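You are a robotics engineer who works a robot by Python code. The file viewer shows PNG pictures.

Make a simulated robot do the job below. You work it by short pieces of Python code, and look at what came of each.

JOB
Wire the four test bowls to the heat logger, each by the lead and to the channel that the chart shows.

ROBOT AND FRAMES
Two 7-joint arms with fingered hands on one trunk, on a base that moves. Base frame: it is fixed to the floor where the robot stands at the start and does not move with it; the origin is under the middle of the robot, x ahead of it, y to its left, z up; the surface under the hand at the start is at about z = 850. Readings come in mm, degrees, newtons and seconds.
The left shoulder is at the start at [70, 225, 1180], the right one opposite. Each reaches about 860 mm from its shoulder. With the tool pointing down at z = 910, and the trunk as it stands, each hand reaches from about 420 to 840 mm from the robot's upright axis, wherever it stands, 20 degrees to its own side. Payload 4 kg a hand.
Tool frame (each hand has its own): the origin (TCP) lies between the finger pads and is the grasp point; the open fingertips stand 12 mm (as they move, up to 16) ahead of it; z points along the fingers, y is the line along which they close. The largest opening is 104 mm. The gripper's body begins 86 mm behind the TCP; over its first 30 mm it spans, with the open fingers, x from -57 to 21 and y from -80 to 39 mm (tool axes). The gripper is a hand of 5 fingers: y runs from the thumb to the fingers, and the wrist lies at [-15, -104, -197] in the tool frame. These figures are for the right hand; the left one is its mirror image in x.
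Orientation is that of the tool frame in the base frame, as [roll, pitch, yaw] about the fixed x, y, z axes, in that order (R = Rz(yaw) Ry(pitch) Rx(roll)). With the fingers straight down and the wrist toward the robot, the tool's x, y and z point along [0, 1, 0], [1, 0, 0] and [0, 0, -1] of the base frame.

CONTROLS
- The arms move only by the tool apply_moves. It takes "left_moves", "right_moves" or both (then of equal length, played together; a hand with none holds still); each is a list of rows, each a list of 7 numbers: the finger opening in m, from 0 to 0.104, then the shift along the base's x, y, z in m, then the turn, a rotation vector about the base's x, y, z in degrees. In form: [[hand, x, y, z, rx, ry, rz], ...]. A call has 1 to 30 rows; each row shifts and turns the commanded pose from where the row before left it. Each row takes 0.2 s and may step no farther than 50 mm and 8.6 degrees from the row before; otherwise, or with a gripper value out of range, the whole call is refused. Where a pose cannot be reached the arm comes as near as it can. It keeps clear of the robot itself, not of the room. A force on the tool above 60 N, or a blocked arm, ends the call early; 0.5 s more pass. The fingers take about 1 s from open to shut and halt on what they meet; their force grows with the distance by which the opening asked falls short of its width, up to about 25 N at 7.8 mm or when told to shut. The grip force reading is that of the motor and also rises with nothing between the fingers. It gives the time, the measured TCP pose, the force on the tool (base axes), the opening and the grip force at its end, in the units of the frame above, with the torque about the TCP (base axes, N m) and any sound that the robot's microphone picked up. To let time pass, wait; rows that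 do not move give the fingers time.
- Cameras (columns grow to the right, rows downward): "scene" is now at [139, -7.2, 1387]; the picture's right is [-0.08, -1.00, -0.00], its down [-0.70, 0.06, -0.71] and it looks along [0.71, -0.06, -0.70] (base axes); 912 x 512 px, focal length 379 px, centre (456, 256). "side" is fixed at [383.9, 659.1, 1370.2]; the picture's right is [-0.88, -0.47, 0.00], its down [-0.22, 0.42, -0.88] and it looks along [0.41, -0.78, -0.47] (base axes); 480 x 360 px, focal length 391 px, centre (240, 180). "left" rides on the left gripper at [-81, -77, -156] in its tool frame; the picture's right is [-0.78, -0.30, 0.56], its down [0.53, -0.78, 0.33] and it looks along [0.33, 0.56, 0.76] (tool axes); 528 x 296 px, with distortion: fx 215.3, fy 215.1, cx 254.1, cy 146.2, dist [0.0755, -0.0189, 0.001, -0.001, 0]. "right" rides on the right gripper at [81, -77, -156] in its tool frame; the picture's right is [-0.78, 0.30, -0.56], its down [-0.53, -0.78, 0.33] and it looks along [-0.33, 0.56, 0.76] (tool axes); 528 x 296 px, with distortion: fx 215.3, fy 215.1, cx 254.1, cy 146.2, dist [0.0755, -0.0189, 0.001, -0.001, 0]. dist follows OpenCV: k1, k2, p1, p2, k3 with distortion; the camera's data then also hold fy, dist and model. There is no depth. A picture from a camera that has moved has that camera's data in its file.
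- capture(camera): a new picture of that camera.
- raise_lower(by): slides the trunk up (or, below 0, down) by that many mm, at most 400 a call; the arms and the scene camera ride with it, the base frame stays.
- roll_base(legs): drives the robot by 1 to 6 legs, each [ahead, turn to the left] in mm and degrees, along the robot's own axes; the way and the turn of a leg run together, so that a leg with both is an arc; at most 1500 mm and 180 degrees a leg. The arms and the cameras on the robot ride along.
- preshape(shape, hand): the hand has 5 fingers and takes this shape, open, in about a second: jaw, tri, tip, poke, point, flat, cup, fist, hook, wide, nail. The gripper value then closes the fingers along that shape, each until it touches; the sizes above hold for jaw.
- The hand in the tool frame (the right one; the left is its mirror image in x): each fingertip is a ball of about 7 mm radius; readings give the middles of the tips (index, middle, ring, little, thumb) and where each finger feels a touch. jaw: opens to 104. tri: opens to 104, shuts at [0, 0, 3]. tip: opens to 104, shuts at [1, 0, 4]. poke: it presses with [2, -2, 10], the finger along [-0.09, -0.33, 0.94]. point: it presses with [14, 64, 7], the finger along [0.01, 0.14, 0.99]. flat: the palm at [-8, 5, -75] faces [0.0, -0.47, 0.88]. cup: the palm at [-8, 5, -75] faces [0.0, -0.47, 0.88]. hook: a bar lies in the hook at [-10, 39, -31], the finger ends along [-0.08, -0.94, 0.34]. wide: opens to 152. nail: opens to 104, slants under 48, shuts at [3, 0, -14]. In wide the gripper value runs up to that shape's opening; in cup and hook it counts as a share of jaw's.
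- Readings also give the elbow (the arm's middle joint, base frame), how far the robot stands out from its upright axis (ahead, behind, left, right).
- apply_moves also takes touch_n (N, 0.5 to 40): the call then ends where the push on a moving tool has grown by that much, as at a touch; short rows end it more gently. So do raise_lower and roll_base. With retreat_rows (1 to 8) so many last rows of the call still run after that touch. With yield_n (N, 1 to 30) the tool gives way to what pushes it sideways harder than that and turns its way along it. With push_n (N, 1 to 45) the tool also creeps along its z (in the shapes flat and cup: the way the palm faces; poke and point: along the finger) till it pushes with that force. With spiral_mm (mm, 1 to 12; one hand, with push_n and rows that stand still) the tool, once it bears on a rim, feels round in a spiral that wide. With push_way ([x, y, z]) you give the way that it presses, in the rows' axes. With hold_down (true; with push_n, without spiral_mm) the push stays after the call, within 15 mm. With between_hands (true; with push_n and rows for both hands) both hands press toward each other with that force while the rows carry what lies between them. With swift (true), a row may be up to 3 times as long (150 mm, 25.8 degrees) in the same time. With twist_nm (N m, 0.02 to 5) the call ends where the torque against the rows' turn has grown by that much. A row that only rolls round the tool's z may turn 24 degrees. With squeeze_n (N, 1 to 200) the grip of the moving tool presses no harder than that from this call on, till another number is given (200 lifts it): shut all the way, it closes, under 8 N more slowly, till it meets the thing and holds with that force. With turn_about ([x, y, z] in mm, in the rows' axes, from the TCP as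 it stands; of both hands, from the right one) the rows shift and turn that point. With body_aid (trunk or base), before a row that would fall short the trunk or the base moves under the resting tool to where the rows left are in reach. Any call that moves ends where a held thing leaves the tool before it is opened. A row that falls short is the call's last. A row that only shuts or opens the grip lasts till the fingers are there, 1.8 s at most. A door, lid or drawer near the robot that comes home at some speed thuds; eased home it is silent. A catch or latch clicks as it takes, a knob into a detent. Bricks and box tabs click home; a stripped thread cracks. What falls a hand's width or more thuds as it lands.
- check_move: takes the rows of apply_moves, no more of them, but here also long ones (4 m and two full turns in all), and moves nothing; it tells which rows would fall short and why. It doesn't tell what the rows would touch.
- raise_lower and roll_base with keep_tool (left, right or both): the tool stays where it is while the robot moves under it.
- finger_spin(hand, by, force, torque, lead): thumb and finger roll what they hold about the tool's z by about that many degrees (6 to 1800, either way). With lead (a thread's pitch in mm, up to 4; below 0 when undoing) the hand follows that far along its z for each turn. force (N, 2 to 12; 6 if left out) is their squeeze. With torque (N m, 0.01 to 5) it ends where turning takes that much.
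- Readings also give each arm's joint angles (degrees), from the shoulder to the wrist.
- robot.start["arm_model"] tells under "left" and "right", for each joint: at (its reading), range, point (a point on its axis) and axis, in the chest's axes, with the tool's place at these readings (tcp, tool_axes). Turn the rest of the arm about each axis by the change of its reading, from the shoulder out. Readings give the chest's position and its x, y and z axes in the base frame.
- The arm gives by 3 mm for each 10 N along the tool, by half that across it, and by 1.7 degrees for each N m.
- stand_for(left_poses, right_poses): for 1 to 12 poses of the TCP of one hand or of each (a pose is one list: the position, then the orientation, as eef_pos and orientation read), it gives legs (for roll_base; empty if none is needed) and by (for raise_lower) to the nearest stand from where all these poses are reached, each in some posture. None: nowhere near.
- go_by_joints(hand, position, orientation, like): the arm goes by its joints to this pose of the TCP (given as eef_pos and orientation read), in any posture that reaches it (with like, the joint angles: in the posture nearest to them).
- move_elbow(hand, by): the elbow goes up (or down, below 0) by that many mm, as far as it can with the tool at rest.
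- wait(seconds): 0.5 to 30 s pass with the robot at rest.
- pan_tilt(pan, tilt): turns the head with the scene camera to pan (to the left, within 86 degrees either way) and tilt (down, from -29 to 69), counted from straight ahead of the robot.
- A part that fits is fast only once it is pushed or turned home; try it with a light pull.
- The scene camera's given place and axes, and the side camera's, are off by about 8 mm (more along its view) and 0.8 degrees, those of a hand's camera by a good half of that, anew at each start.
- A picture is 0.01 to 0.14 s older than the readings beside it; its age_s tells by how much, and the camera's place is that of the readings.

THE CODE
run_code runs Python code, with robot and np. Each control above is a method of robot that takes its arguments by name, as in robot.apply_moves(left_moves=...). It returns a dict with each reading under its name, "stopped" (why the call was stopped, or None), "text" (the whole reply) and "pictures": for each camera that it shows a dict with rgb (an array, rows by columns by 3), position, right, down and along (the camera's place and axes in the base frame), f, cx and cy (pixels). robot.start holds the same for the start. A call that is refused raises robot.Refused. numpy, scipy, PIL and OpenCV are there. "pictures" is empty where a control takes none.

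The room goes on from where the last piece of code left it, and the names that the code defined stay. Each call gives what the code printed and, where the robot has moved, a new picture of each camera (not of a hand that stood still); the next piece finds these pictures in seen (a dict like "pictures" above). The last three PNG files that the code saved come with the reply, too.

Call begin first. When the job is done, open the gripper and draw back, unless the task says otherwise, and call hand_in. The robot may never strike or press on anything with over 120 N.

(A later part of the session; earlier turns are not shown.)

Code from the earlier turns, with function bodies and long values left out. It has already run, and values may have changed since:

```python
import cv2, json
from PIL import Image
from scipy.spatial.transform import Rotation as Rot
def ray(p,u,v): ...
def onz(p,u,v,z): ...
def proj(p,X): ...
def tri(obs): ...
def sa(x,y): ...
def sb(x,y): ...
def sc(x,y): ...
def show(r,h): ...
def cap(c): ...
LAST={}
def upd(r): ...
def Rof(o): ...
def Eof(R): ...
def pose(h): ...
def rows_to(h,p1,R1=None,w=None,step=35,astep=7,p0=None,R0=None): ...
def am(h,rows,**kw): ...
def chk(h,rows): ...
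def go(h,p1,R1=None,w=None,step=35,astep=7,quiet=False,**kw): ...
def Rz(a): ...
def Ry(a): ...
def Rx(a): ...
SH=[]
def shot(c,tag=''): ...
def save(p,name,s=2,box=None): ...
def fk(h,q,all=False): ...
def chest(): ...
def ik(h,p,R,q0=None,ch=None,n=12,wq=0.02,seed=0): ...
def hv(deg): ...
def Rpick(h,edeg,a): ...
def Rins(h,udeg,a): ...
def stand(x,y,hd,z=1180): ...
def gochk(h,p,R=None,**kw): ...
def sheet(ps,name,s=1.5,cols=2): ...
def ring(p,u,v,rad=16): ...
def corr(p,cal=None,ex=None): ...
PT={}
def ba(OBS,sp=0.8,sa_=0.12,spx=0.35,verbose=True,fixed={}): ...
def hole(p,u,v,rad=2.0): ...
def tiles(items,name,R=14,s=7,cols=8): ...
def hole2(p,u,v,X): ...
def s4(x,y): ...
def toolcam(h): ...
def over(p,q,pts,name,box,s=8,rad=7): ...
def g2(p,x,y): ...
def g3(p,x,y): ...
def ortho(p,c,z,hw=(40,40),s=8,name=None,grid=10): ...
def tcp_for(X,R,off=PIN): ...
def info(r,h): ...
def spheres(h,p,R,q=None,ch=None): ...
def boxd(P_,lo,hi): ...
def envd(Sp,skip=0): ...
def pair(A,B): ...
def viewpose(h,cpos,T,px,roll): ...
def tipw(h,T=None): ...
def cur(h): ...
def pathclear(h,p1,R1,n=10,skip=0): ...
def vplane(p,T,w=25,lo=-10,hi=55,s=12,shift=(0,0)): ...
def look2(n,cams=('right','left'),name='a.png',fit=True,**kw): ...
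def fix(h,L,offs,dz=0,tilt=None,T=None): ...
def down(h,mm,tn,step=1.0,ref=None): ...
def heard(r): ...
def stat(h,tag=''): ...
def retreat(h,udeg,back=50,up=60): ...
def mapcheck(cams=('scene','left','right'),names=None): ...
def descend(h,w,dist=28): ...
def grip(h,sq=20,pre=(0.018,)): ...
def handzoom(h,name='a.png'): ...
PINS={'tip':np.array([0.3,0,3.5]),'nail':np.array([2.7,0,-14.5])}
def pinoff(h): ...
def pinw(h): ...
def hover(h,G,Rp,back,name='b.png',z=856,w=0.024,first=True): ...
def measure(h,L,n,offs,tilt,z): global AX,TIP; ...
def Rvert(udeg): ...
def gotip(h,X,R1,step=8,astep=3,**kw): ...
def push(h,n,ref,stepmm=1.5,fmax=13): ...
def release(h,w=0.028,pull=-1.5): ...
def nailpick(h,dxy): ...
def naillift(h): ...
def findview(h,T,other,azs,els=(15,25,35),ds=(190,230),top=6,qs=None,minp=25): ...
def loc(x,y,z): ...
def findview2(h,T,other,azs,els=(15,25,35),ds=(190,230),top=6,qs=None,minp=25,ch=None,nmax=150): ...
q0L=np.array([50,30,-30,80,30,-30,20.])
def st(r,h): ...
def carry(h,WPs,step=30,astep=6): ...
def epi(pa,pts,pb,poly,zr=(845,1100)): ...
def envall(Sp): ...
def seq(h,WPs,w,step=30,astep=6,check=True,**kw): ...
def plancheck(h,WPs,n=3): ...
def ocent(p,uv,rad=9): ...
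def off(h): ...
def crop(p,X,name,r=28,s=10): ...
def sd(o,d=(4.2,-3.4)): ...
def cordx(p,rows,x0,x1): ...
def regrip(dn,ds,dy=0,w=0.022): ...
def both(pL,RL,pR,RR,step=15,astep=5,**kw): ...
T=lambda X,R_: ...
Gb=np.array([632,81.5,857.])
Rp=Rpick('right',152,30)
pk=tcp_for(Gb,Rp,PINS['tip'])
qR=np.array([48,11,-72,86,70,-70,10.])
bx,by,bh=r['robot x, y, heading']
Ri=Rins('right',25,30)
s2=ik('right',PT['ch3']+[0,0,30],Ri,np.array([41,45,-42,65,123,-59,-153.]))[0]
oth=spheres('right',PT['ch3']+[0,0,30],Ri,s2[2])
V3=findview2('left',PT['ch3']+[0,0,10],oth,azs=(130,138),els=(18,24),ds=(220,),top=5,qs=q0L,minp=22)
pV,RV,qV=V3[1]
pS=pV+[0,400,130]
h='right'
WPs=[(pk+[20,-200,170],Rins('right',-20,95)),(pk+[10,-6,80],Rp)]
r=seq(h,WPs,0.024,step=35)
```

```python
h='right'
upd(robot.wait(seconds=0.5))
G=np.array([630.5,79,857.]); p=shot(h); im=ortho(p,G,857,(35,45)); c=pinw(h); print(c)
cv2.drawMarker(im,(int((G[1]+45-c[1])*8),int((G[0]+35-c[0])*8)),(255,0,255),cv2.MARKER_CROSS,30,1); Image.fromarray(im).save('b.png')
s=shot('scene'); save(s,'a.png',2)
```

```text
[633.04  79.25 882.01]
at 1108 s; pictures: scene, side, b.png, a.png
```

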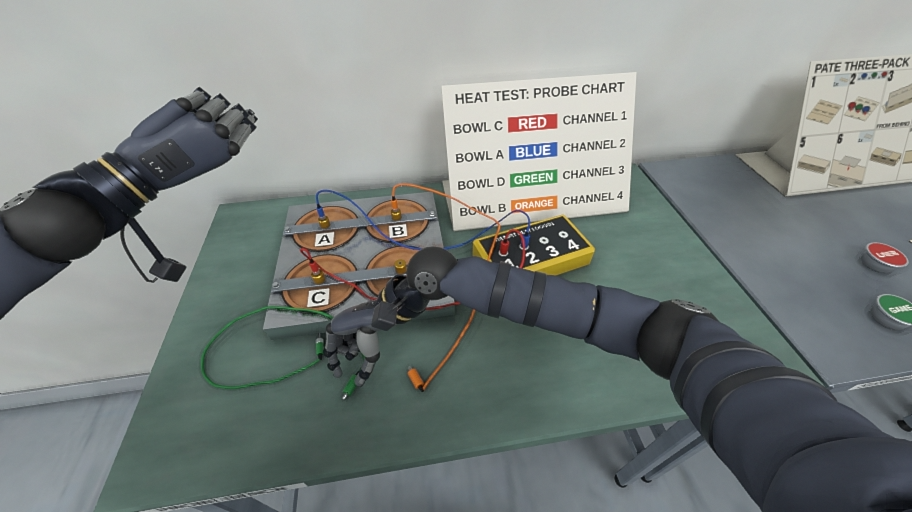

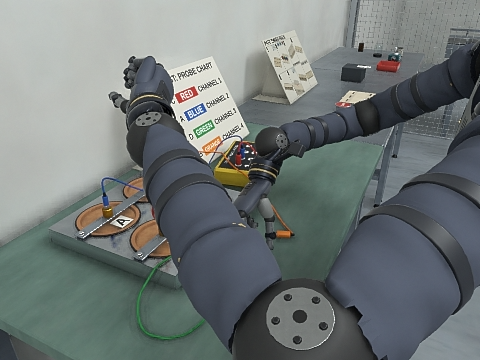

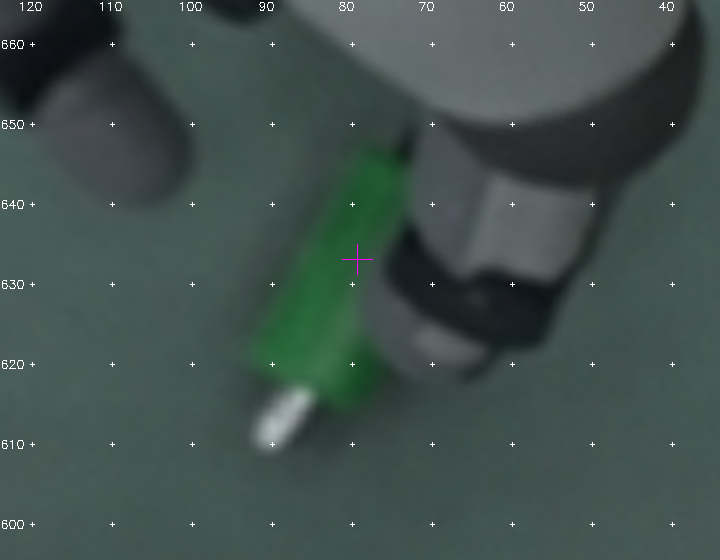

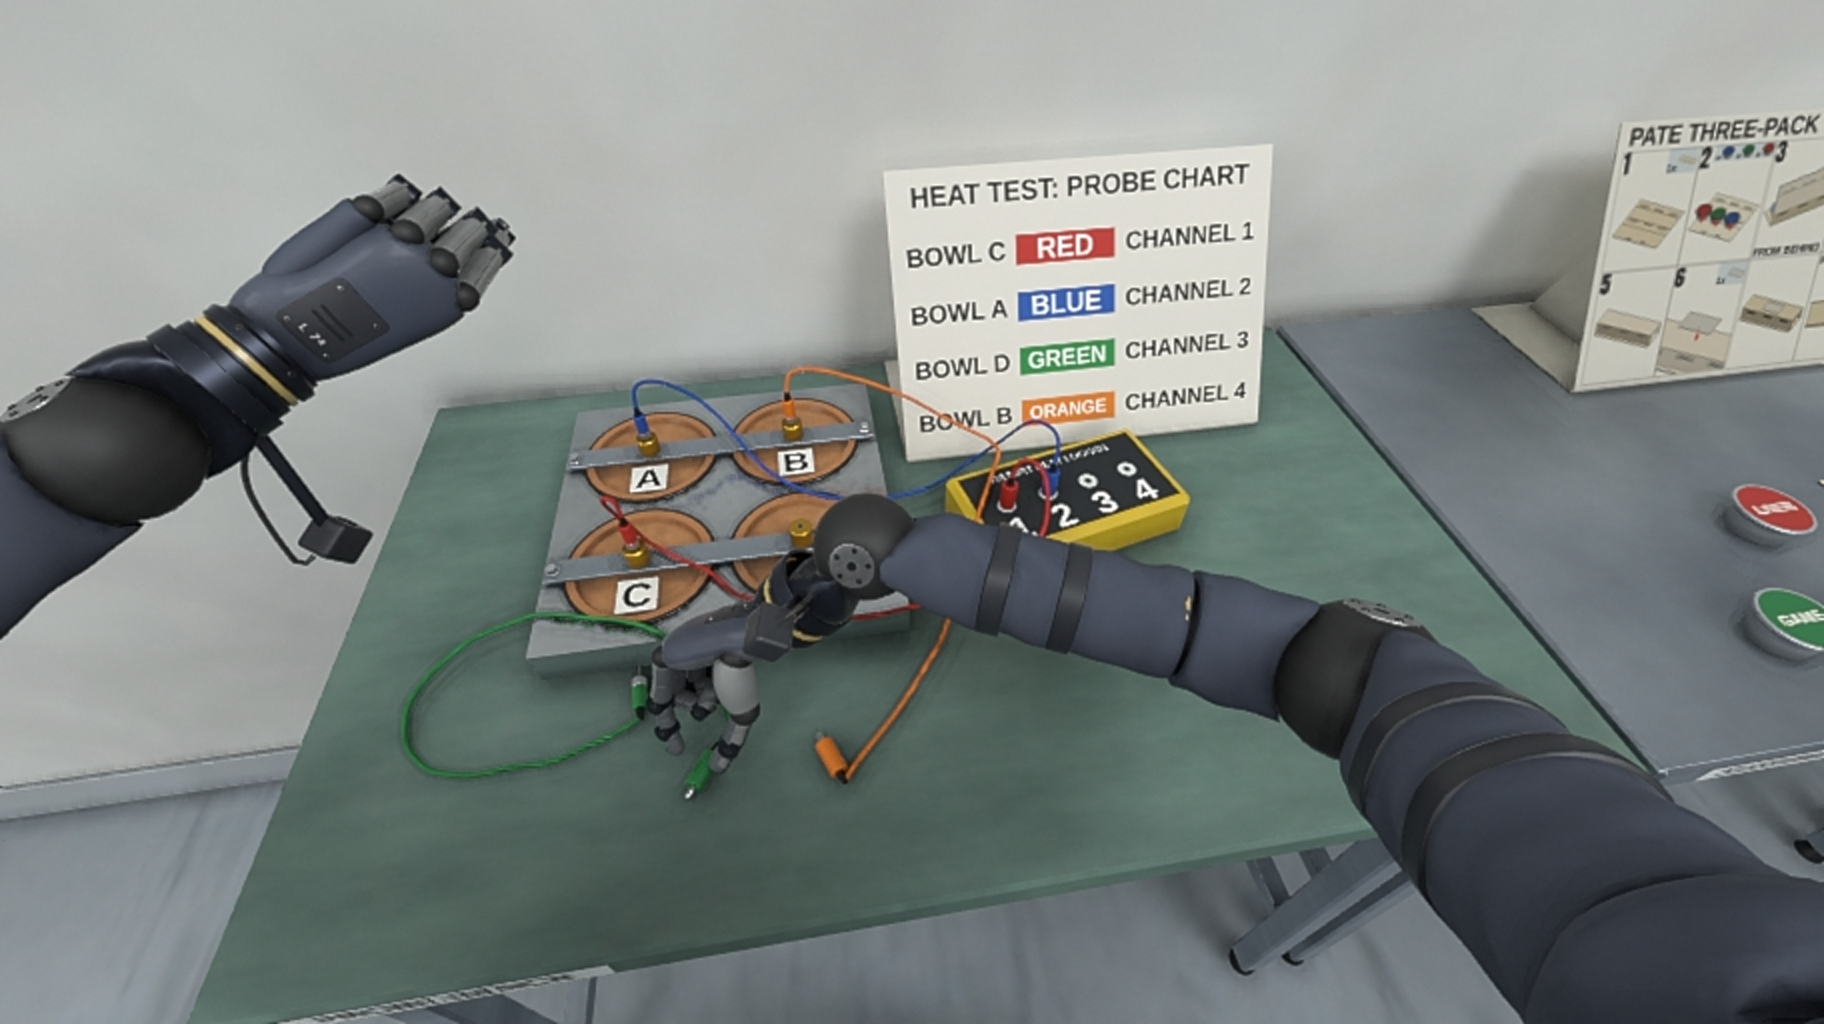

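```python
am(h,[[0.024,-0.002,-0.0005,0,0,0,0]])
descend(h,0.024,26)
handzoom(h,'b.png')
grip(h,20); print(off(h))
handzoom(h)
```

```text
STOP stopped in row 10 (right hand): the force on the tool changed by as much as was asked; the commanded pose now lies on the row's line, as far along as the tool got
pinch at [632.34  78.45 860.51] touch [None, None, None, None, [-5.3, -22.0, 11.3]] F [-0.3, -0.5, 1.1]
w 15.4 11.6 touch [[0.3, 6.5, 4.0], None, None, None, [0.2, -6.1, 2.1]] F [0.6, 0.0, 3.1] []
w 13.3 20.4 touch [[-0.2, 7.0, 4.4], None, None, None, [-0.3, -6.5, 3.3]] F [0.6, 0.4, 2.6] []
(array([-1.2,  0.4,  1.4]), np.float64(21.7))
at 1114 s; pictures: scene, right, side, b.png, a.png
```

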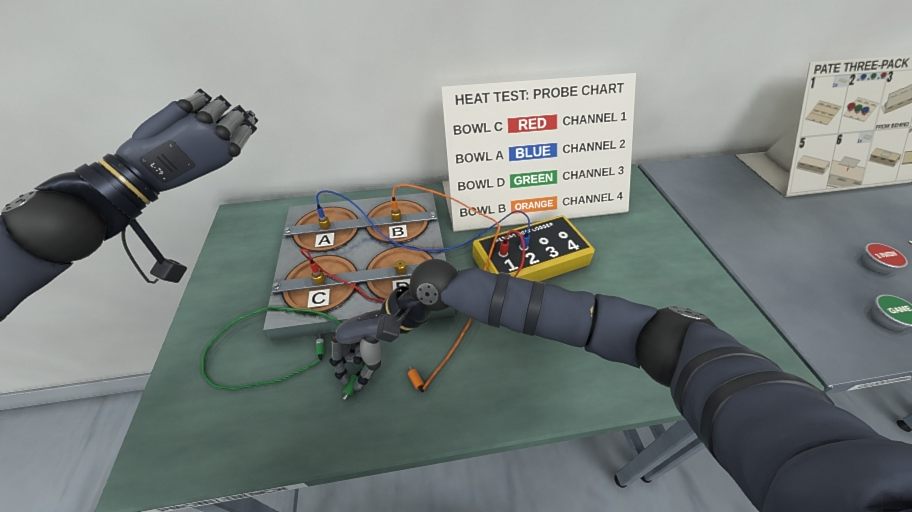

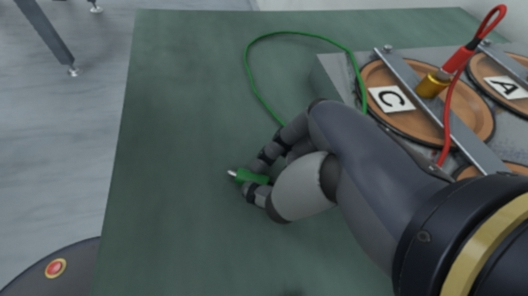

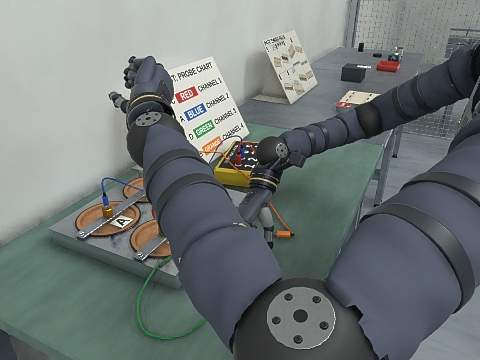

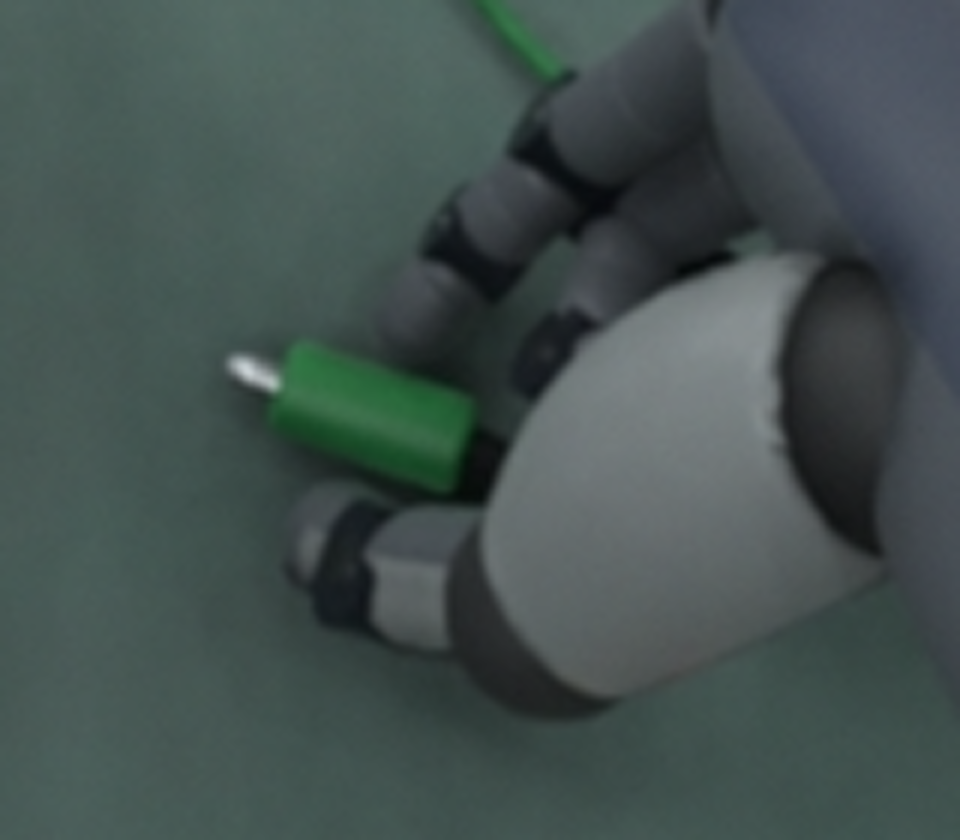

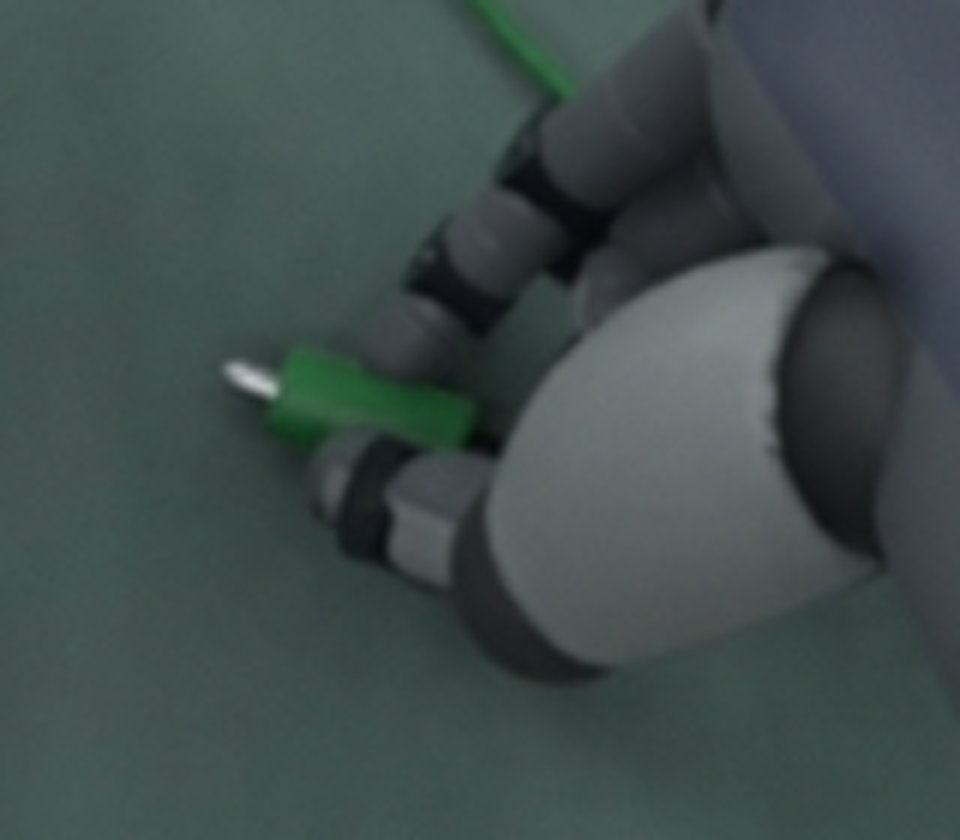

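```python
r=am(h,[[0.0,0,0,0.004,0,0,0]]*3+[[0.0,0,0,0.008,0,0,0]]*4); st(r,h); print(off(h))
AX=np.array([np.cos(np.radians(30)),0,np.sin(np.radians(30))]); TIP=np.array([0.3,0,4.5])+24.5*AX
handzoom(h)
WP=[(np.array([620,70,950.]),Rins(h,-28,110)),(np.array([680,-80,1020.]),Rins(h,-10,90)),(np.array([780,-260,1060.]),Rins(h,10,70)),(np.array([850,-330,1030.]),Rins(h,25,45)),(PT['ch3']+[0,-10,60],Rvert(25)),(PT['ch3']+[0,0,16],Rvert(25))]
plancheck(h,[(X-R@TIP,R) for X,R in WP])
```

```text
t 1115.9 w 13.4 gf 20.3 [[-0.2, 6.9, 4.0], None, None, None, [0.4, -5.5, 2.9]] F [0.6, -0.2, 0.5] []
(array([-0.8,  0.9,  1. ]), np.float64(21.7))
[643.  58. 958.] margin 41 [ 62.  23. -74. 103.  75. -58.  17.] pair 134 {}
[ 701.  -84. 1037.] margin 37 [ 75.  41. -72. 107.  92. -66. -18.] pair 155 {}
[ 794. -257. 1083.] margin 40 [ 74.  54. -61.  88. 108. -75. -75.] pair 230 {}
[ 853. -329. 1057.] margin 35 [  55.   50.  -34.   72.  108.  -80. -120.] pair 369 {}
[ 862. -313.  985.] margin 34 [  35.   39.  -12.   73.  101.  -76. -138.] pair 436 {'ch2': 28}
[ 862. -303.  941.] margin 29 [  32.   35.  -11.   69.   98.  -75. -143.] pair 433 {'ch2': 13, 'logger': 29}
at 1116 s; pictures: scene, right, side, a.png
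```

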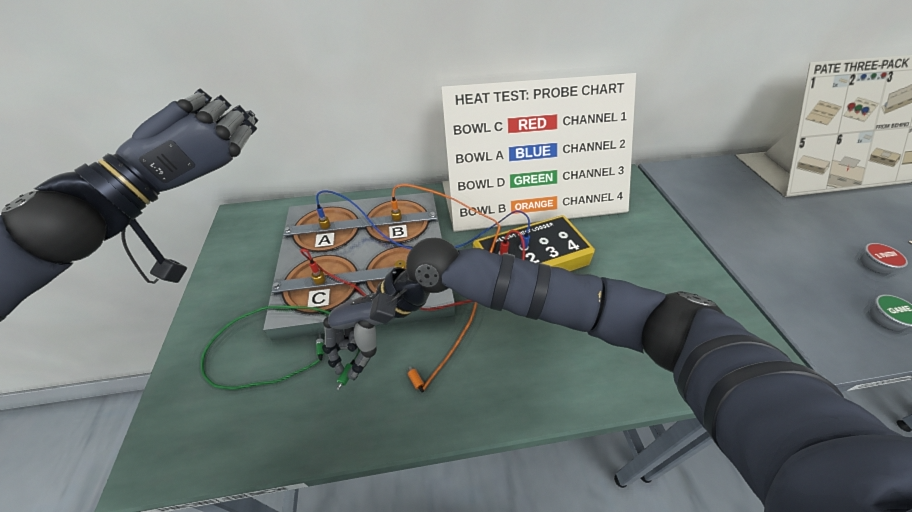

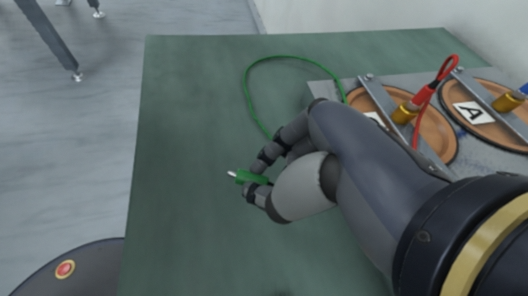

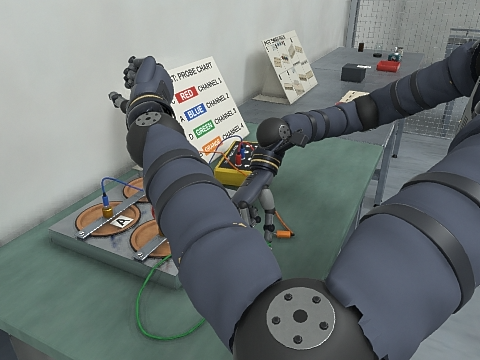

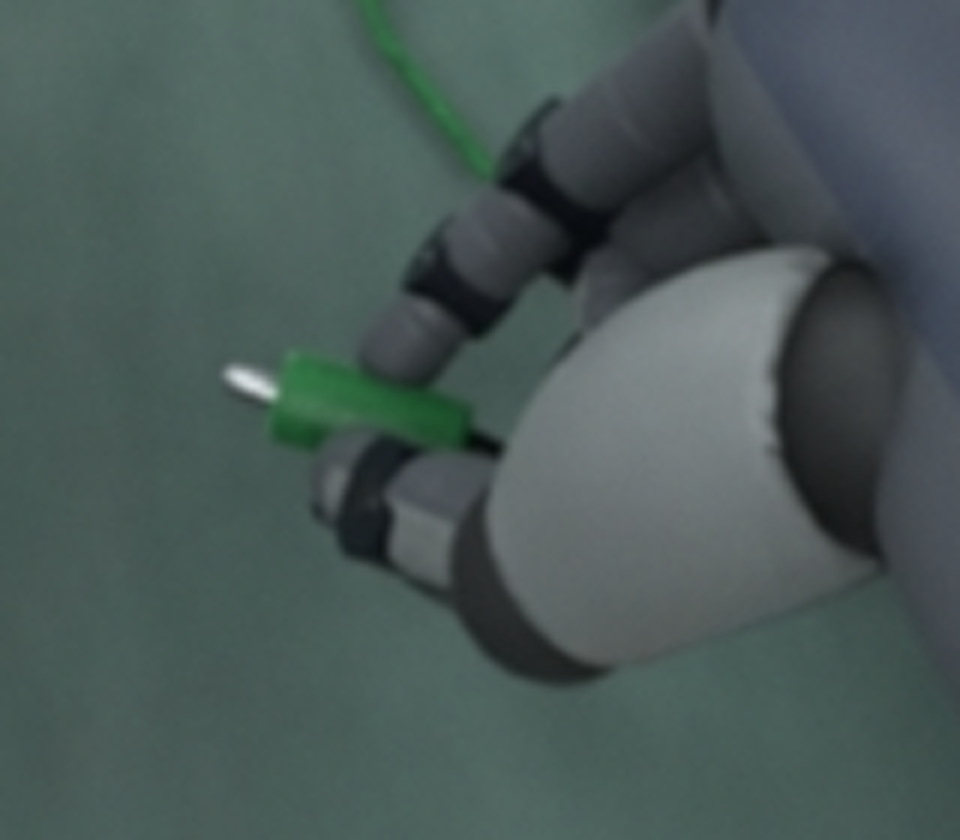

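```python
ok=carry(h,WP[:1],step=20,astep=5); print(off(h))
if ok: ok=carry(h,WP[1:2],step=20,astep=5); print(off(h))
s=shot('scene'); save(s,'a.png',3,(170,170,640,440))
```

```text
t 1117.0 w 13.0 gf 19.8 [[0.0, 6.7, 3.9], None, None, None, [-0.8, -5.9, 3.3]] F [-0.4, 0.4, 0.3] []
tip [620.02  68.73 950.96] J [60.4, 22.7, -72.3, 102.6, 74.0, -60.0, 17.3]
(array([-0.6,  0.3,  1.6]), np.float64(21.4))
STOP stopped in row 2 (right hand): the held thing left the tool; the commanded pose is now the measured one
t 1117.8 w 0.2 gf 3.9 [] F [0.9, -0.3, 0.4] ['heard: thud']
tip [620.5   69.06 950.51] J [60.3, 22.7, -72.2, 102.6, 74.0, -60.1, 16.9]
None
at 1118 s; pictures: scene, right, side, a.png
```

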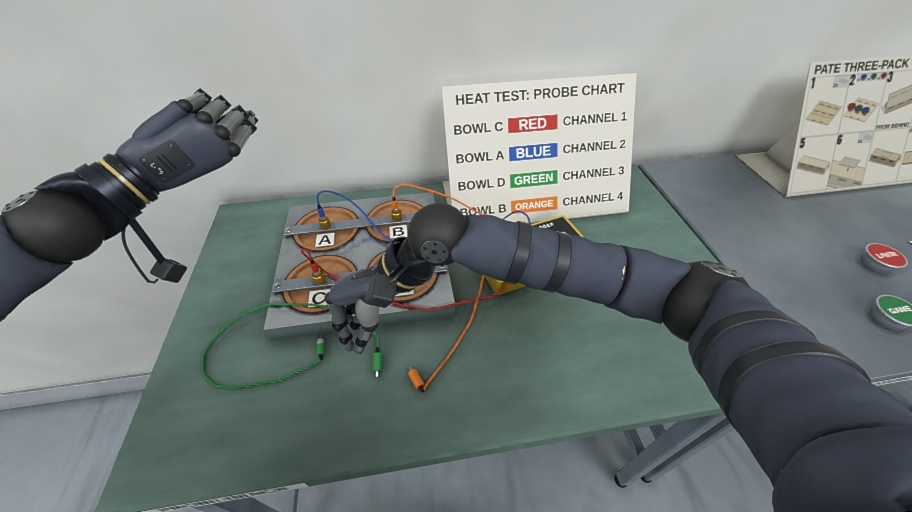

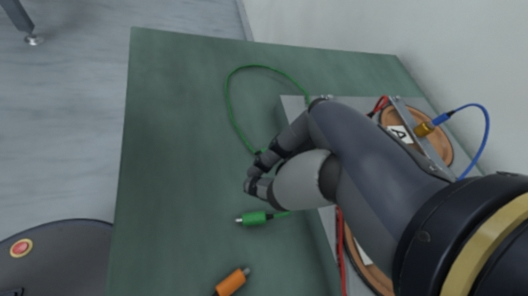

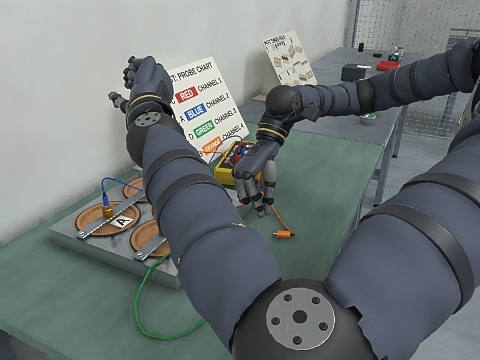

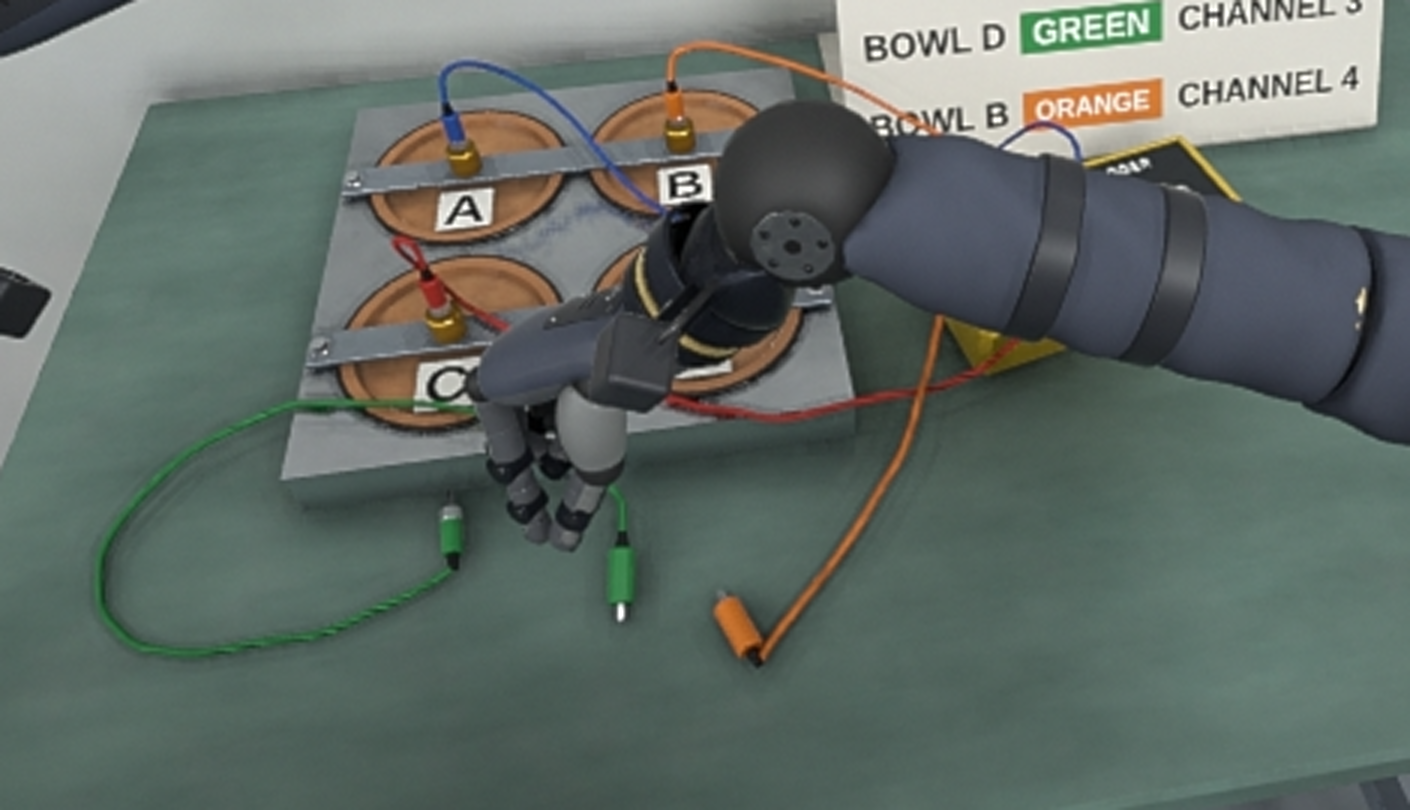

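```python
lastt=None
for i,p in enumerate(SH):
    L=p['last']
    for hh in('left','right'):
        t=L.get(hh+'_touch')
        if t and (t[0] or t[1]) and t[4] and L[hh+'_grasp_force']>3:
            key=(hh,L['time_s'])
            if key==lastt: continue
            lastt=key
            ft=np.array(L[hh+'_fingertips'])
            print(i,round(L['time_s']),hh[0],L[hh+'_shape'],L[hh+'_gripper_width'],L[hh+'_grasp_force'],t[0],t[1],t[4],np.round(L[hh+'_eef_pos']).astype(int),p['tag'])
```

```text
29 99 r tip 14.2 7.4 [-0.1, 7.3, 4.2] None [-0.6, -6.6, 4.1] [683 155 862] 
30 102 r tip 9.7 20.2 [-0.6, 9.1, 3.6] None [-0.2, -5.0, 4.3] [684 154 929] 
31 108 r tip 9.8 19.8 [0.5, 8.9, 4.3] None [0.1, -5.9, 3.0] [ 719 -120 1021] 
33 123 r tip 10.2 20.1 [0.3, 8.0, 4.5] None [-0.6, -6.1, 4.5] [ 851 -251  971] 
34 125 r tip 10.2 20.1 [-0.3, 8.5, 4.4] None [0.1, -5.5, 4.6] [ 850 -255  931] ch2
36 126 r tip 10.2 20.3 [-0.4, 8.0, 4.3] None [0.2, -6.2, 3.5] [ 848 -253  930] ch2
38 129 r tip 10.1 20.3 [-0.3, 7.3, 4.7] None [-1.3, -5.6, 2.7] [ 848 -250  923] ch2
40 139 r tip 10.6 20.2 [0.1, 8.5, 4.1] None [-1.3, -5.7, 2.6] [ 847 -251  921] ch2
42 148 r tip 8.1 19.8 [-0.6, 7.1, 8.9] None [-2.9, -6.3, 7.9] [ 845 -249  910] ch2
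55 203 l tip 11.1 6.0 [2.3, 3.2, 6.0] None [1.6, -2.0, 4.7] [ 671 -500  866] 
61 222 l nail 5.1 4.8 [-2.8, 4.3, -13.1] None [-2.3, -7.6, -13.5] [ 690 -502  844] 
62 226 l nail 3.9 8.9 [-4.2, 3.0, -10.1] None [-5.8, -8.5, -9.9] [ 690 -501  897] 
63 232 l nail 3.8 8.7 [-5.2, 2.7, -8.7] None [-5.0, -8.2, -10.4] [ 734 -229 1041] 
64 248 l nail 2.9 8.7 [-1.6, 3.2, -9.2] None [-2.0, -8.1, -9.8] [990 145 973] A
66 253 l nail 2.9 9.0 [-1.7, 2.4, -8.7] None [-2.0, -7.5, -9.3] [989 139 952] A
68 255 l nail 2.8 9.2 [-0.7, 3.0, -8.5] None [-1.2, -8.8, -10.2] [988 139 942] A
70 260 l nail 2.9 8.8 [-3.9, 2.9, -10.0] None [-2.1, -8.2, -9.4] [987 140 935] A
72 264 l nail 3.0 20.1 [-3.3, 2.5, -7.9] None [-3.0, -7.8, -8.7] [987 139 931] A
74 271 l nail 3.3 20.2 [-1.0, 2.6, -8.6] None [0.2, -7.6, -8.4] [988 141 924] A
82 312 r tip 11.3 20.5 [0.6, 7.9, 4.2] None [-1.3, -4.4, 3.2] [649 111 861] 
83 313 r tip 11.4 20.2 [2.3, 8.5, 3.4] None [2.1, -4.1, 3.1] [650 109 877] 
84 315 r tip 10.9 19.8 [1.8, 8.3, 4.0] None [0.7, -6.0, 2.7] [651  94 926] 
85 335 r tip 11.3 19.9 [-0.2, 8.2, 4.2] None [-0.7, -6.0, 3.3] [ 839 -210  968] ch1
87 338 r tip 11.3 20.0 [0.7, 7.6, 4.4] None [0.0, -5.3, 3.0] [ 838 -207  931] ch1
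89 350 r tip 11.2 20.1 [-0.8, 7.4, 3.5] None [0.0, -5.8, 3.2] [ 837 -208  916] ch1
100 408 l nail 5.1 4.9 [-2.0, 2.9, -9.2] None [-0.6, -8.0, -9.8] [ 689 -540  848] 
103 418 l nail 7.2 4.9 [-3.0, 6.5, -11.4] None [-0.7, -8.7, -11.4] [ 685 -537  844] 
104 422 l nail 4.6 8.8 [-2.9, 4.0, -12.2] None [-1.9, -8.5, -11.9] [ 685 -536  886] 
105 430 l nail 4.4 9.1 [-3.9, 3.6, -11.9] None [-2.5, -7.8, -12.5] [ 704 -390 1050] 
106 433 l nail 4.4 9.4 [-3.0, 3.2, -12.5] None [-3.1, -7.1, -12.6] [ 682 -351 1051] 
107 435 l nail 4.4 9.3 [-3.2, 3.1, -12.5] None [-2.5, -6.8, -12.8] [ 733 -146 1050] 
109 442 l nail 4.4 8.9 [-2.4, 2.7, -12.0] None [-1.9, -6.6, -13.5] [ 699   39 1039] 
110 454 l nail 4.9 9.1 [-2.9, 3.5, -11.9] None [-2.0, -6.7, -11.0] [839 140 974] C
112 457 l nail 4.9 9.3 [-3.7, 3.3, -12.2] None [-1.9, -6.7, -12.4] [840 140 944] C
114 467 l nail 4.3 18.9 [-3.8, 3.6, -9.0] None [-2.6, -6.7, -11.1] [840 140 930] C
116 474 l nail 4.5 20.2 [-3.0, 4.0, -10.5] None [-1.6, -7.0, -11.3] [840 141 925] C
122 513 l tip 14.8 8.9 [-0.4, 6.1, 4.1] None [0.2, -7.2, 2.9] [ 574 -629  862] 
123 518 l tip 14.5 9.8 [-1.6, 7.4, 4.0] None [0.3, -7.0, 3.6] [ 572 -613  925] 
144 604 l nail 10.5 5.9 [-2.2, 8.2, -15.2] None [-3.1, -5.1, -18.0] [ 420 -164   -7] 
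145 609 l nail 8.4 19.8 [-2.5, 7.7, -16.7] None [-3.2, -3.1, -18.1] [ 421 -164   38] 
146 613 l nail 8.3 19.9 [-3.0, 7.0, -15.7] None [-2.5, -4.7, -17.4] [ 292 -184  419] 
147 618 l nail 8.3 20.1 [-2.6, 7.7, -16.0] None [-3.1, -3.3, -17.8] [ 292 -185  746] 
148 651 l nail 7.6 20.5 [-2.2, 6.8, -17.0] None [-3.0, -4.1, -18.0] [ 379   33 1562] 
156 681 r nail 6.5 4.9 [3.1, 4.0, -13.0] None [1.6, -8.7, -13.9] [574 249 845] 
157 684 r nail 4.9 12.0 [4.1, 4.3, -10.8] None [4.2, -8.5, -10.7] [575 247 887] 
158 688 r nail 4.9 12.8 [3.9, 4.0, -10.9] None [3.6, -7.2, -10.9] [575 248 886] 
159 704 r nail 4.6 5.5 [0.5, 3.7, -10.1] None [2.1, -7.5, -10.5] [994  -3 959] B
161 705 r nail 4.6 5.2 [0.9, 4.0, -10.0] None [2.7, -7.0, -11.0] [997  -3 945] B
163 712 r nail 4.6 6.6 [1.0, 2.7, -9.2] None [0.2, -9.2, -9.2] [998  -2 936] B
203 807 r tip 3.7 5.9 [1.8, 4.3, 4.0] None [0.8, -7.4, 2.7] [655  17 967] 
215 867 r nail 5.3 5.4 [0.6, 3.9, -8.6] None [-0.5, -7.8, -8.2] [667  18 952] 
217 874 r nail 6.7 5.5 [-0.6, 3.5, -7.4] None [0.8, -8.6, -8.5] [673  18 950] 
220 880 r nail 6.3 5.0 [-0.5, 4.6, -8.5] None [-1.0, -7.2, -6.2] [671  19 956] 
228 897 r nail 4.6 5.6 [-0.1, 3.3, -6.7] None [-0.5, -8.9, -7.0] [664  18 956] 
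231 903 r nail 6.9 5.2 [4.1, 4.5, -13.8] None [3.1, -6.9, -15.0] [671  19 956] 
232 908 r nail 6.7 3.4 [3.8, 3.3, -15.0] [-7.7, 0.5, -29.2] [3.0, -6.8, -17.1] [675  23 946] 
234 911 r nail 6.4 4.0 [3.9, 4.0, -15.2] None [3.7, -5.5, -16.8] [675  21 952] 
235 917 r nail 5.7 8.1 [4.5, 4.5, -14.4] None [4.1, -6.2, -17.6] [675  21 952] 
247 986 r nail 6.8 5.2 [3.1, 5.7, -13.3] None [2.4, -7.0, -13.4] [603  78 844] 
248 990 r nail 3.5 19.1 [3.1, 3.2, -10.6] None [2.9, -8.2, -12.4] [604  77 885] 
249 995 r nail 3.5 19.9 [4.2, 3.6, -12.1] None [2.9, -6.8, -11.9] [1001  -32 1025] 
250 999 r nail 3.6 19.9 [3.4, 2.7, -11.3] None [3.1, -7.5, -12.1] [996  -6 957] B
252 1001 r nail 3.7 20.0 [3.9, 3.0, -11.3] None [2.8, -6.9, -11.7] [996  -1 944] B
254 1006 r nail 3.5 19.8 [4.0, 3.2, -10.8] None [4.2, -7.3, -11.4] [995  -2 932] B
256 1017 r nail 3.4 19.8 [2.3, 2.7, -11.6] None [3.3, -7.1, -10.8] [993  -2 925] B
264 1057 l tip 11.2 20.0 [-0.5, 8.3, 5.1] None [-0.2, -6.3, 3.5] [654 290 864] 
265 1060 l tip 11.0 20.3 [-0.5, 7.9, 5.0] None [0.0, -6.2, 3.3] [661 283 972] 
266 1065 l tip 10.7 20.3 [-1.2, 8.6, 5.0] None [0.6, -5.7, 3.3] [ 691  214 1040] 
268 1074 l tip 10.0 20.0 [-1.3, 8.8, 5.2] None [0.2, -5.9, 5.0] [626  84 865] 
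276 1114 r tip 13.3 20.4 [-0.2, 7.0, 4.4] None [-0.3, -6.5, 3.3] [634  78 864] 
277 1116 r tip 13.4 20.3 [-0.2, 6.9, 4.0] None [0.4, -5.5, 2.9] [632  79 906]
at 1118 s; pictures: none, as the robot has not moved
```

```python
for i in [29,30,31,33,36,40,82,83,84,85,87,122,123,264,265,266,268,276,277]:
    L=SH[i]['last']
    for hh in('left','right'):
        t=L.get(hh+'_touch')
        if t and (t[0] or t[1]) and t[4] and L[hh+'_grasp_force']>3:
            ft=np.array(L[hh+'_fingertips']); R=Rot.from_euler('xyz',L[hh+'_orientation'],degrees=True).as_matrix() if hh+'_orientation' in L else None
            print(i,hh[0],L[hh+'_gripper_width'],L[hh+'_grasp_force'],'ft',ft[0],ft[4],'d',np.linalg.norm(ft[0]-ft[4]).round(1),'mid',ft[1],'t-ft',(t[0]-ft[0]).round(1),(t[4]-ft[4]).round(1),'z',L[hh+'_eef_pos'][2], None if R is None else np.degrees(np.arccos(-R[2,2])).round())
print([k for k in LAST.keys()])
```

```text
29 r 14.2 7.4 ft [ 0.2 12.9  2.9] [  0.3 -12.2   2.7] d 25.1 mid [ -8.4  -4.2 -56. ] t-ft [-0.3 -5.6  1.3] [-0.9  5.6  1.4] z 862.5 40.0
30 r 9.7 20.2 ft [ 0.3 11.5  4. ] [  0.3 -10.2   2.2] d 21.8 mid [ -7.7  -2.8 -58.3] t-ft [-0.9 -2.4 -0.4] [-0.5  5.2  2.1] z 928.8 40.0
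31 r 9.8 19.8 ft [ 1.  12.3  3.4] [ -0.1 -10.5   1.9] d 22.9 mid [ -7.7  -2.8 -58.3] t-ft [-0.5 -3.4  0.9] [0.2 4.6 1.1] z 1020.8 50.0
33 r 10.2 20.1 ft [ 1.3 11.3  2.5] [  1.2 -10.4   2.7] d 21.7 mid [ -7.7  -2.8 -58.3] t-ft [-1.  -3.3  2. ] [-1.8  4.3  1.8] z 970.7 50.0
36 r 10.2 20.3 ft [ 1.3 11.3  2.5] [  1.2 -10.4   2.7] d 21.7 mid [ -7.7  -2.8 -58.3] t-ft [-1.7 -3.3  1.8] [-1.   4.2  0.8] z 929.7 50.0
40 r 10.6 20.2 ft [ 1.3 11.3  2.5] [-0.1 -9.9  2.4] d 21.2 mid [ -7.7  -2.8 -58.3] t-ft [-1.2 -2.8  1.6] [-1.2  4.2  0.2] z 921.3 50.0
82 r 11.3 20.5 ft [ 3.5 11.9  4.5] [ -0.9 -10.2   1.7] d 22.7 mid [ -7.3  -2.7 -57. ] t-ft [-2.9 -4.  -0.3] [-0.4  5.8  1.5] z 861.3 40.0
83 r 11.4 20.2 ft [ 2.  12.1  3.9] [  2.3 -10.    1.6] d 22.2 mid [ -7.3  -2.7 -57. ] t-ft [ 0.3 -3.6 -0.5] [-0.2  5.9  1.5] z 877.3 40.0
84 r 10.9 19.8 ft [ 2.  12.1  3.9] [  2.3 -10.    1.6] d 22.2 mid [ -7.3  -2.7 -57. ] t-ft [-0.2 -3.8  0.1] [-1.6  4.   1.1] z 925.9 40.0
85 r 11.3 19.9 ft [ 1.6 10.8  2.8] [  1.1 -10.3   2.3] d 21.1 mid [ -7.3  -2.7 -57. ] t-ft [-1.8 -2.6  1.4] [-1.8  4.3  1. ] z 967.6 50.0
87 r 11.3 20.0 ft [ 1.6 10.8  2.8] [  1.1 -10.3   2.3] d 21.1 mid [ -8.1  -2.6 -59.6] t-ft [-0.9 -3.2  1.6] [-1.1  5.   0.7] z 931.0 50.0
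122 l 14.8 8.9 ft [-0.3 12.2  3.1] [ -1.2 -11.9   2.1] d 24.1 mid [  8.1  -1.7 -58.6] t-ft [-0.1 -6.1  1. ] [1.4 4.7 0.8] z 861.7 40.0
123 l 14.5 9.8 ft [-0.3 12.2  3.1] [ -1.2 -11.9   2.1] d 24.1 mid [  8.1  -1.7 -58.6] t-ft [-1.3 -4.8  0.9] [1.5 4.9 1.5] z 925.2 40.0
264 l 11.2 20.0 ft [-1.  11.6  2.6] [  0.  -11.1   2.1] d 22.7 mid [  8.5  -3.2 -58.5] t-ft [ 0.5 -3.3  2.5] [-0.2  4.8  1.4] z 864.0 0.0
265 l 11.0 20.3 ft [-1.  11.6  2.6] [  0.  -11.1   2.1] d 22.7 mid [  8.5  -3.2 -58.5] t-ft [ 0.5 -3.7  2.4] [0.  4.9 1.2] z 972.5 0.0
266 l 10.7 20.3 ft [-1.  10.7  3.5] [  0.  -11.1   2.1] d 21.9 mid [  8.5  -3.2 -58.5] t-ft [-0.2 -2.1  1.5] [0.6 5.4 1.2] z 1039.9 45.0
268 l 10.0 20.0 ft [-0.9 11.2  4.7] [  0.5 -10.1   2.6] d 21.4 mid [  8.5  -3.2 -58.5] t-ft [-0.4 -2.4  0.5] [-0.3  4.2  2.4] z 865.4 0.0
276 r 13.3 20.4 ft [ 1.2 10.7  3. ] [  0.7 -11.    2. ] d 21.7 mid [ -8.6  -2.2 -58.1] t-ft [-1.4 -3.7  1.4] [-1.   4.5  1.3] z 864.1 30.0
277 r 13.4 20.3 ft [ 1.2 10.7  3. ] [  0.7 -11.    2. ] d 21.7 mid [ -8.6  -2.2 -58.1] t-ft [-1.4 -3.8  1. ] [-0.3  5.5  0.9] z 905.7 30.0
['stopped', 'text', 'time_s', 'left_eef_pos', 'left_orientation', 'left_ft_force', 'left_moment', 'left_gripper_width', 'left_grasp_force', 'left_shape', 'left_fingertips', 'left_joint angles', 'left_elbow', 'right_eef_pos', 'right_orientation', 'right_ft_force', 'right_moment', 'right_gripper_width', 'right_grasp_force', 'right_shape', 'right_fingertips', 'right_joint angles', 'right_elbow', "right joints allow a turn about the tool's z of", 'trunk travel left (down, up)', 'robot x, y, heading', 'stands out', 'chest position', 'chest axes', 'head pan, tilt', 'heard', 'stopped in row 2 (right hand)']
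at 1118 s; pictures: none, as the robot has not moved
```

```python
upd(robot.wait(seconds=0.5)); pr=shot('right'); s=shot('scene')
a=ortho(pr,(665,40),857,(50,50),6); b=ortho(s,(665,40),857,(50,50),6); Image.fromarray(np.hstack([a,b])).save('a.png')
for aa in (29,35,40):
  for e in (175,185):
    Rp=Rpick(h,e,aa); print(aa,e); plancheck(h,[(tcp_for([665,40,858],Rp,pinoff(h)),Rp)],1)
```

```text
29 175
[667.  40. 861.] margin 35 [ 55.  12. -71.  68.  99. -71. -33.] pair 190 {'table': -3, 'tray': -2}
29 185
[667.  40. 861.] margin 31 [ 59.   8. -74.  60. 104. -77. -44.] pair 182 {'table': -3, 'tray': 0}
35 175
[667.  40. 861.] margin 33 [ 55.  10. -70.  61. 103. -75. -35.] pair 196 {'table': -3, 'tray': -8}
35 185
[667.  40. 861.] margin 27 [ 59.   4. -73.  51. 107. -82. -46.] pair 187 {'table': -3, 'tray': -9, 'D': 35}
40 175
[667.  40. 860.] margin 30 [ 55.   7. -69.  54. 106. -78. -37.] pair 201 {'table': -4, 'tray': -15, 'D': 31}
40 185
[667.  40. 860.] margin 24 [ 59.   1. -73.  42. 110. -86. -48.] pair 191 {'table': -4, 'tray': -16, 'D': 24}
at 1119 s; pictures: scene, side, a.png
```

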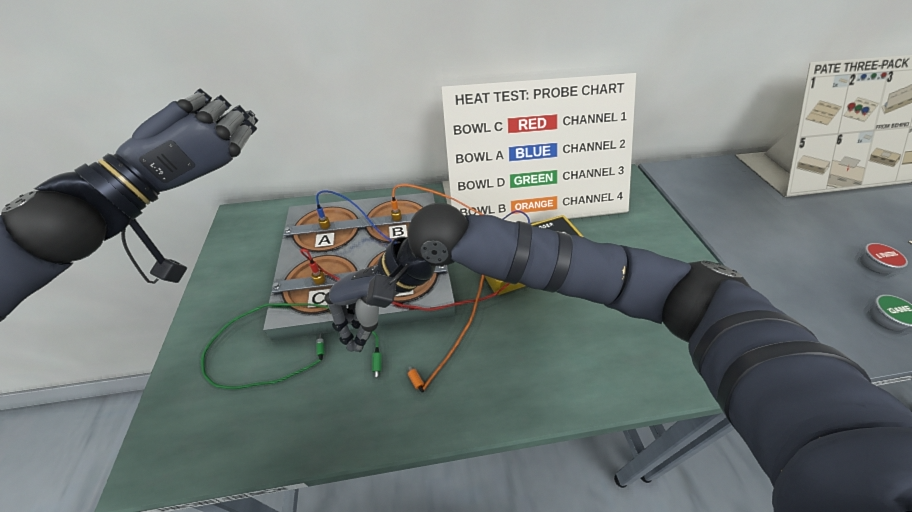

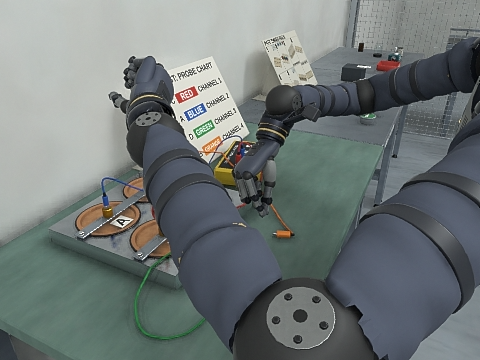

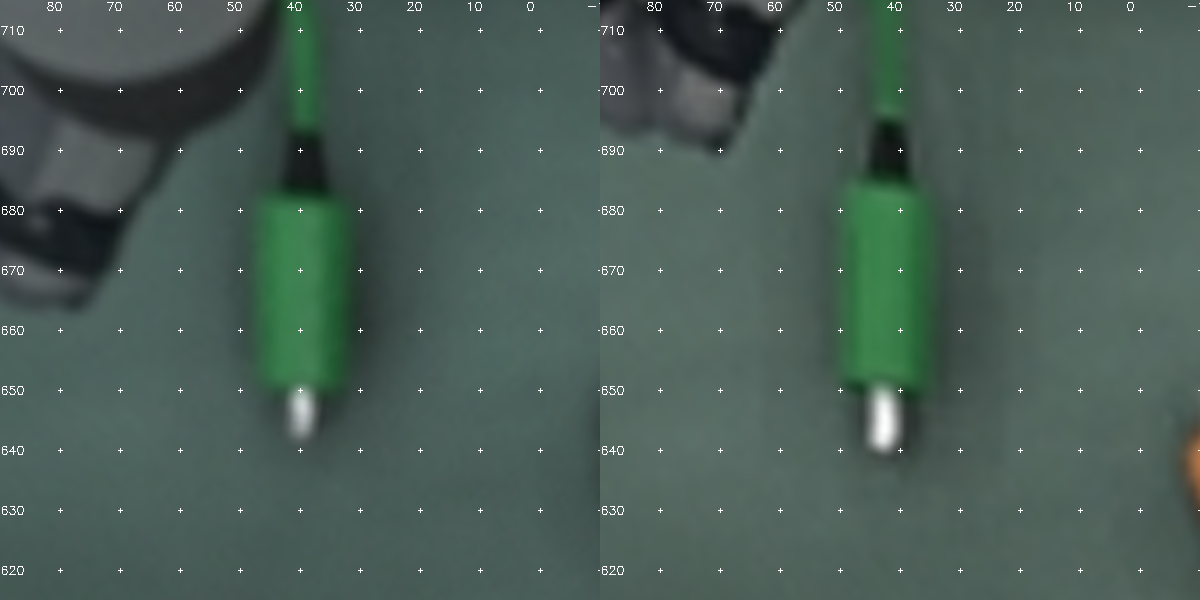

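```python
G=np.array([666,39.5,858.]); Rp=Rpick(h,179,29)
am(h,[[0.024,0,0,0,0,0,0]]*3)
hover(h,G,Rp,hv(179)*0,z=857,w=0.024)
s=shot('side'); save(s,'a.png',4,(150,120,350,300))
```

```text
right at [669.4  40.2 930.5] err 1.7 mm 0.3 deg F [0.6, 0.3, 0.4] w 20.9 J [60.9, 12.3, -68.8, 71.6, 101.6, -77.2, -29.2]
right at [667.9  39.9 883.1] err 1.9 mm 0.4 deg F [-0.2, 1.1, 0.5] w 20.9 J [57.3, 11.0, -69.6, 67.4, 99.4, -75.0, -34.2]
pinch [665.96  39.93 880.27] elbow [567.3, -300.0, 1071.7]
at 1125 s; pictures: scene, right, side, b.png, a.png
```

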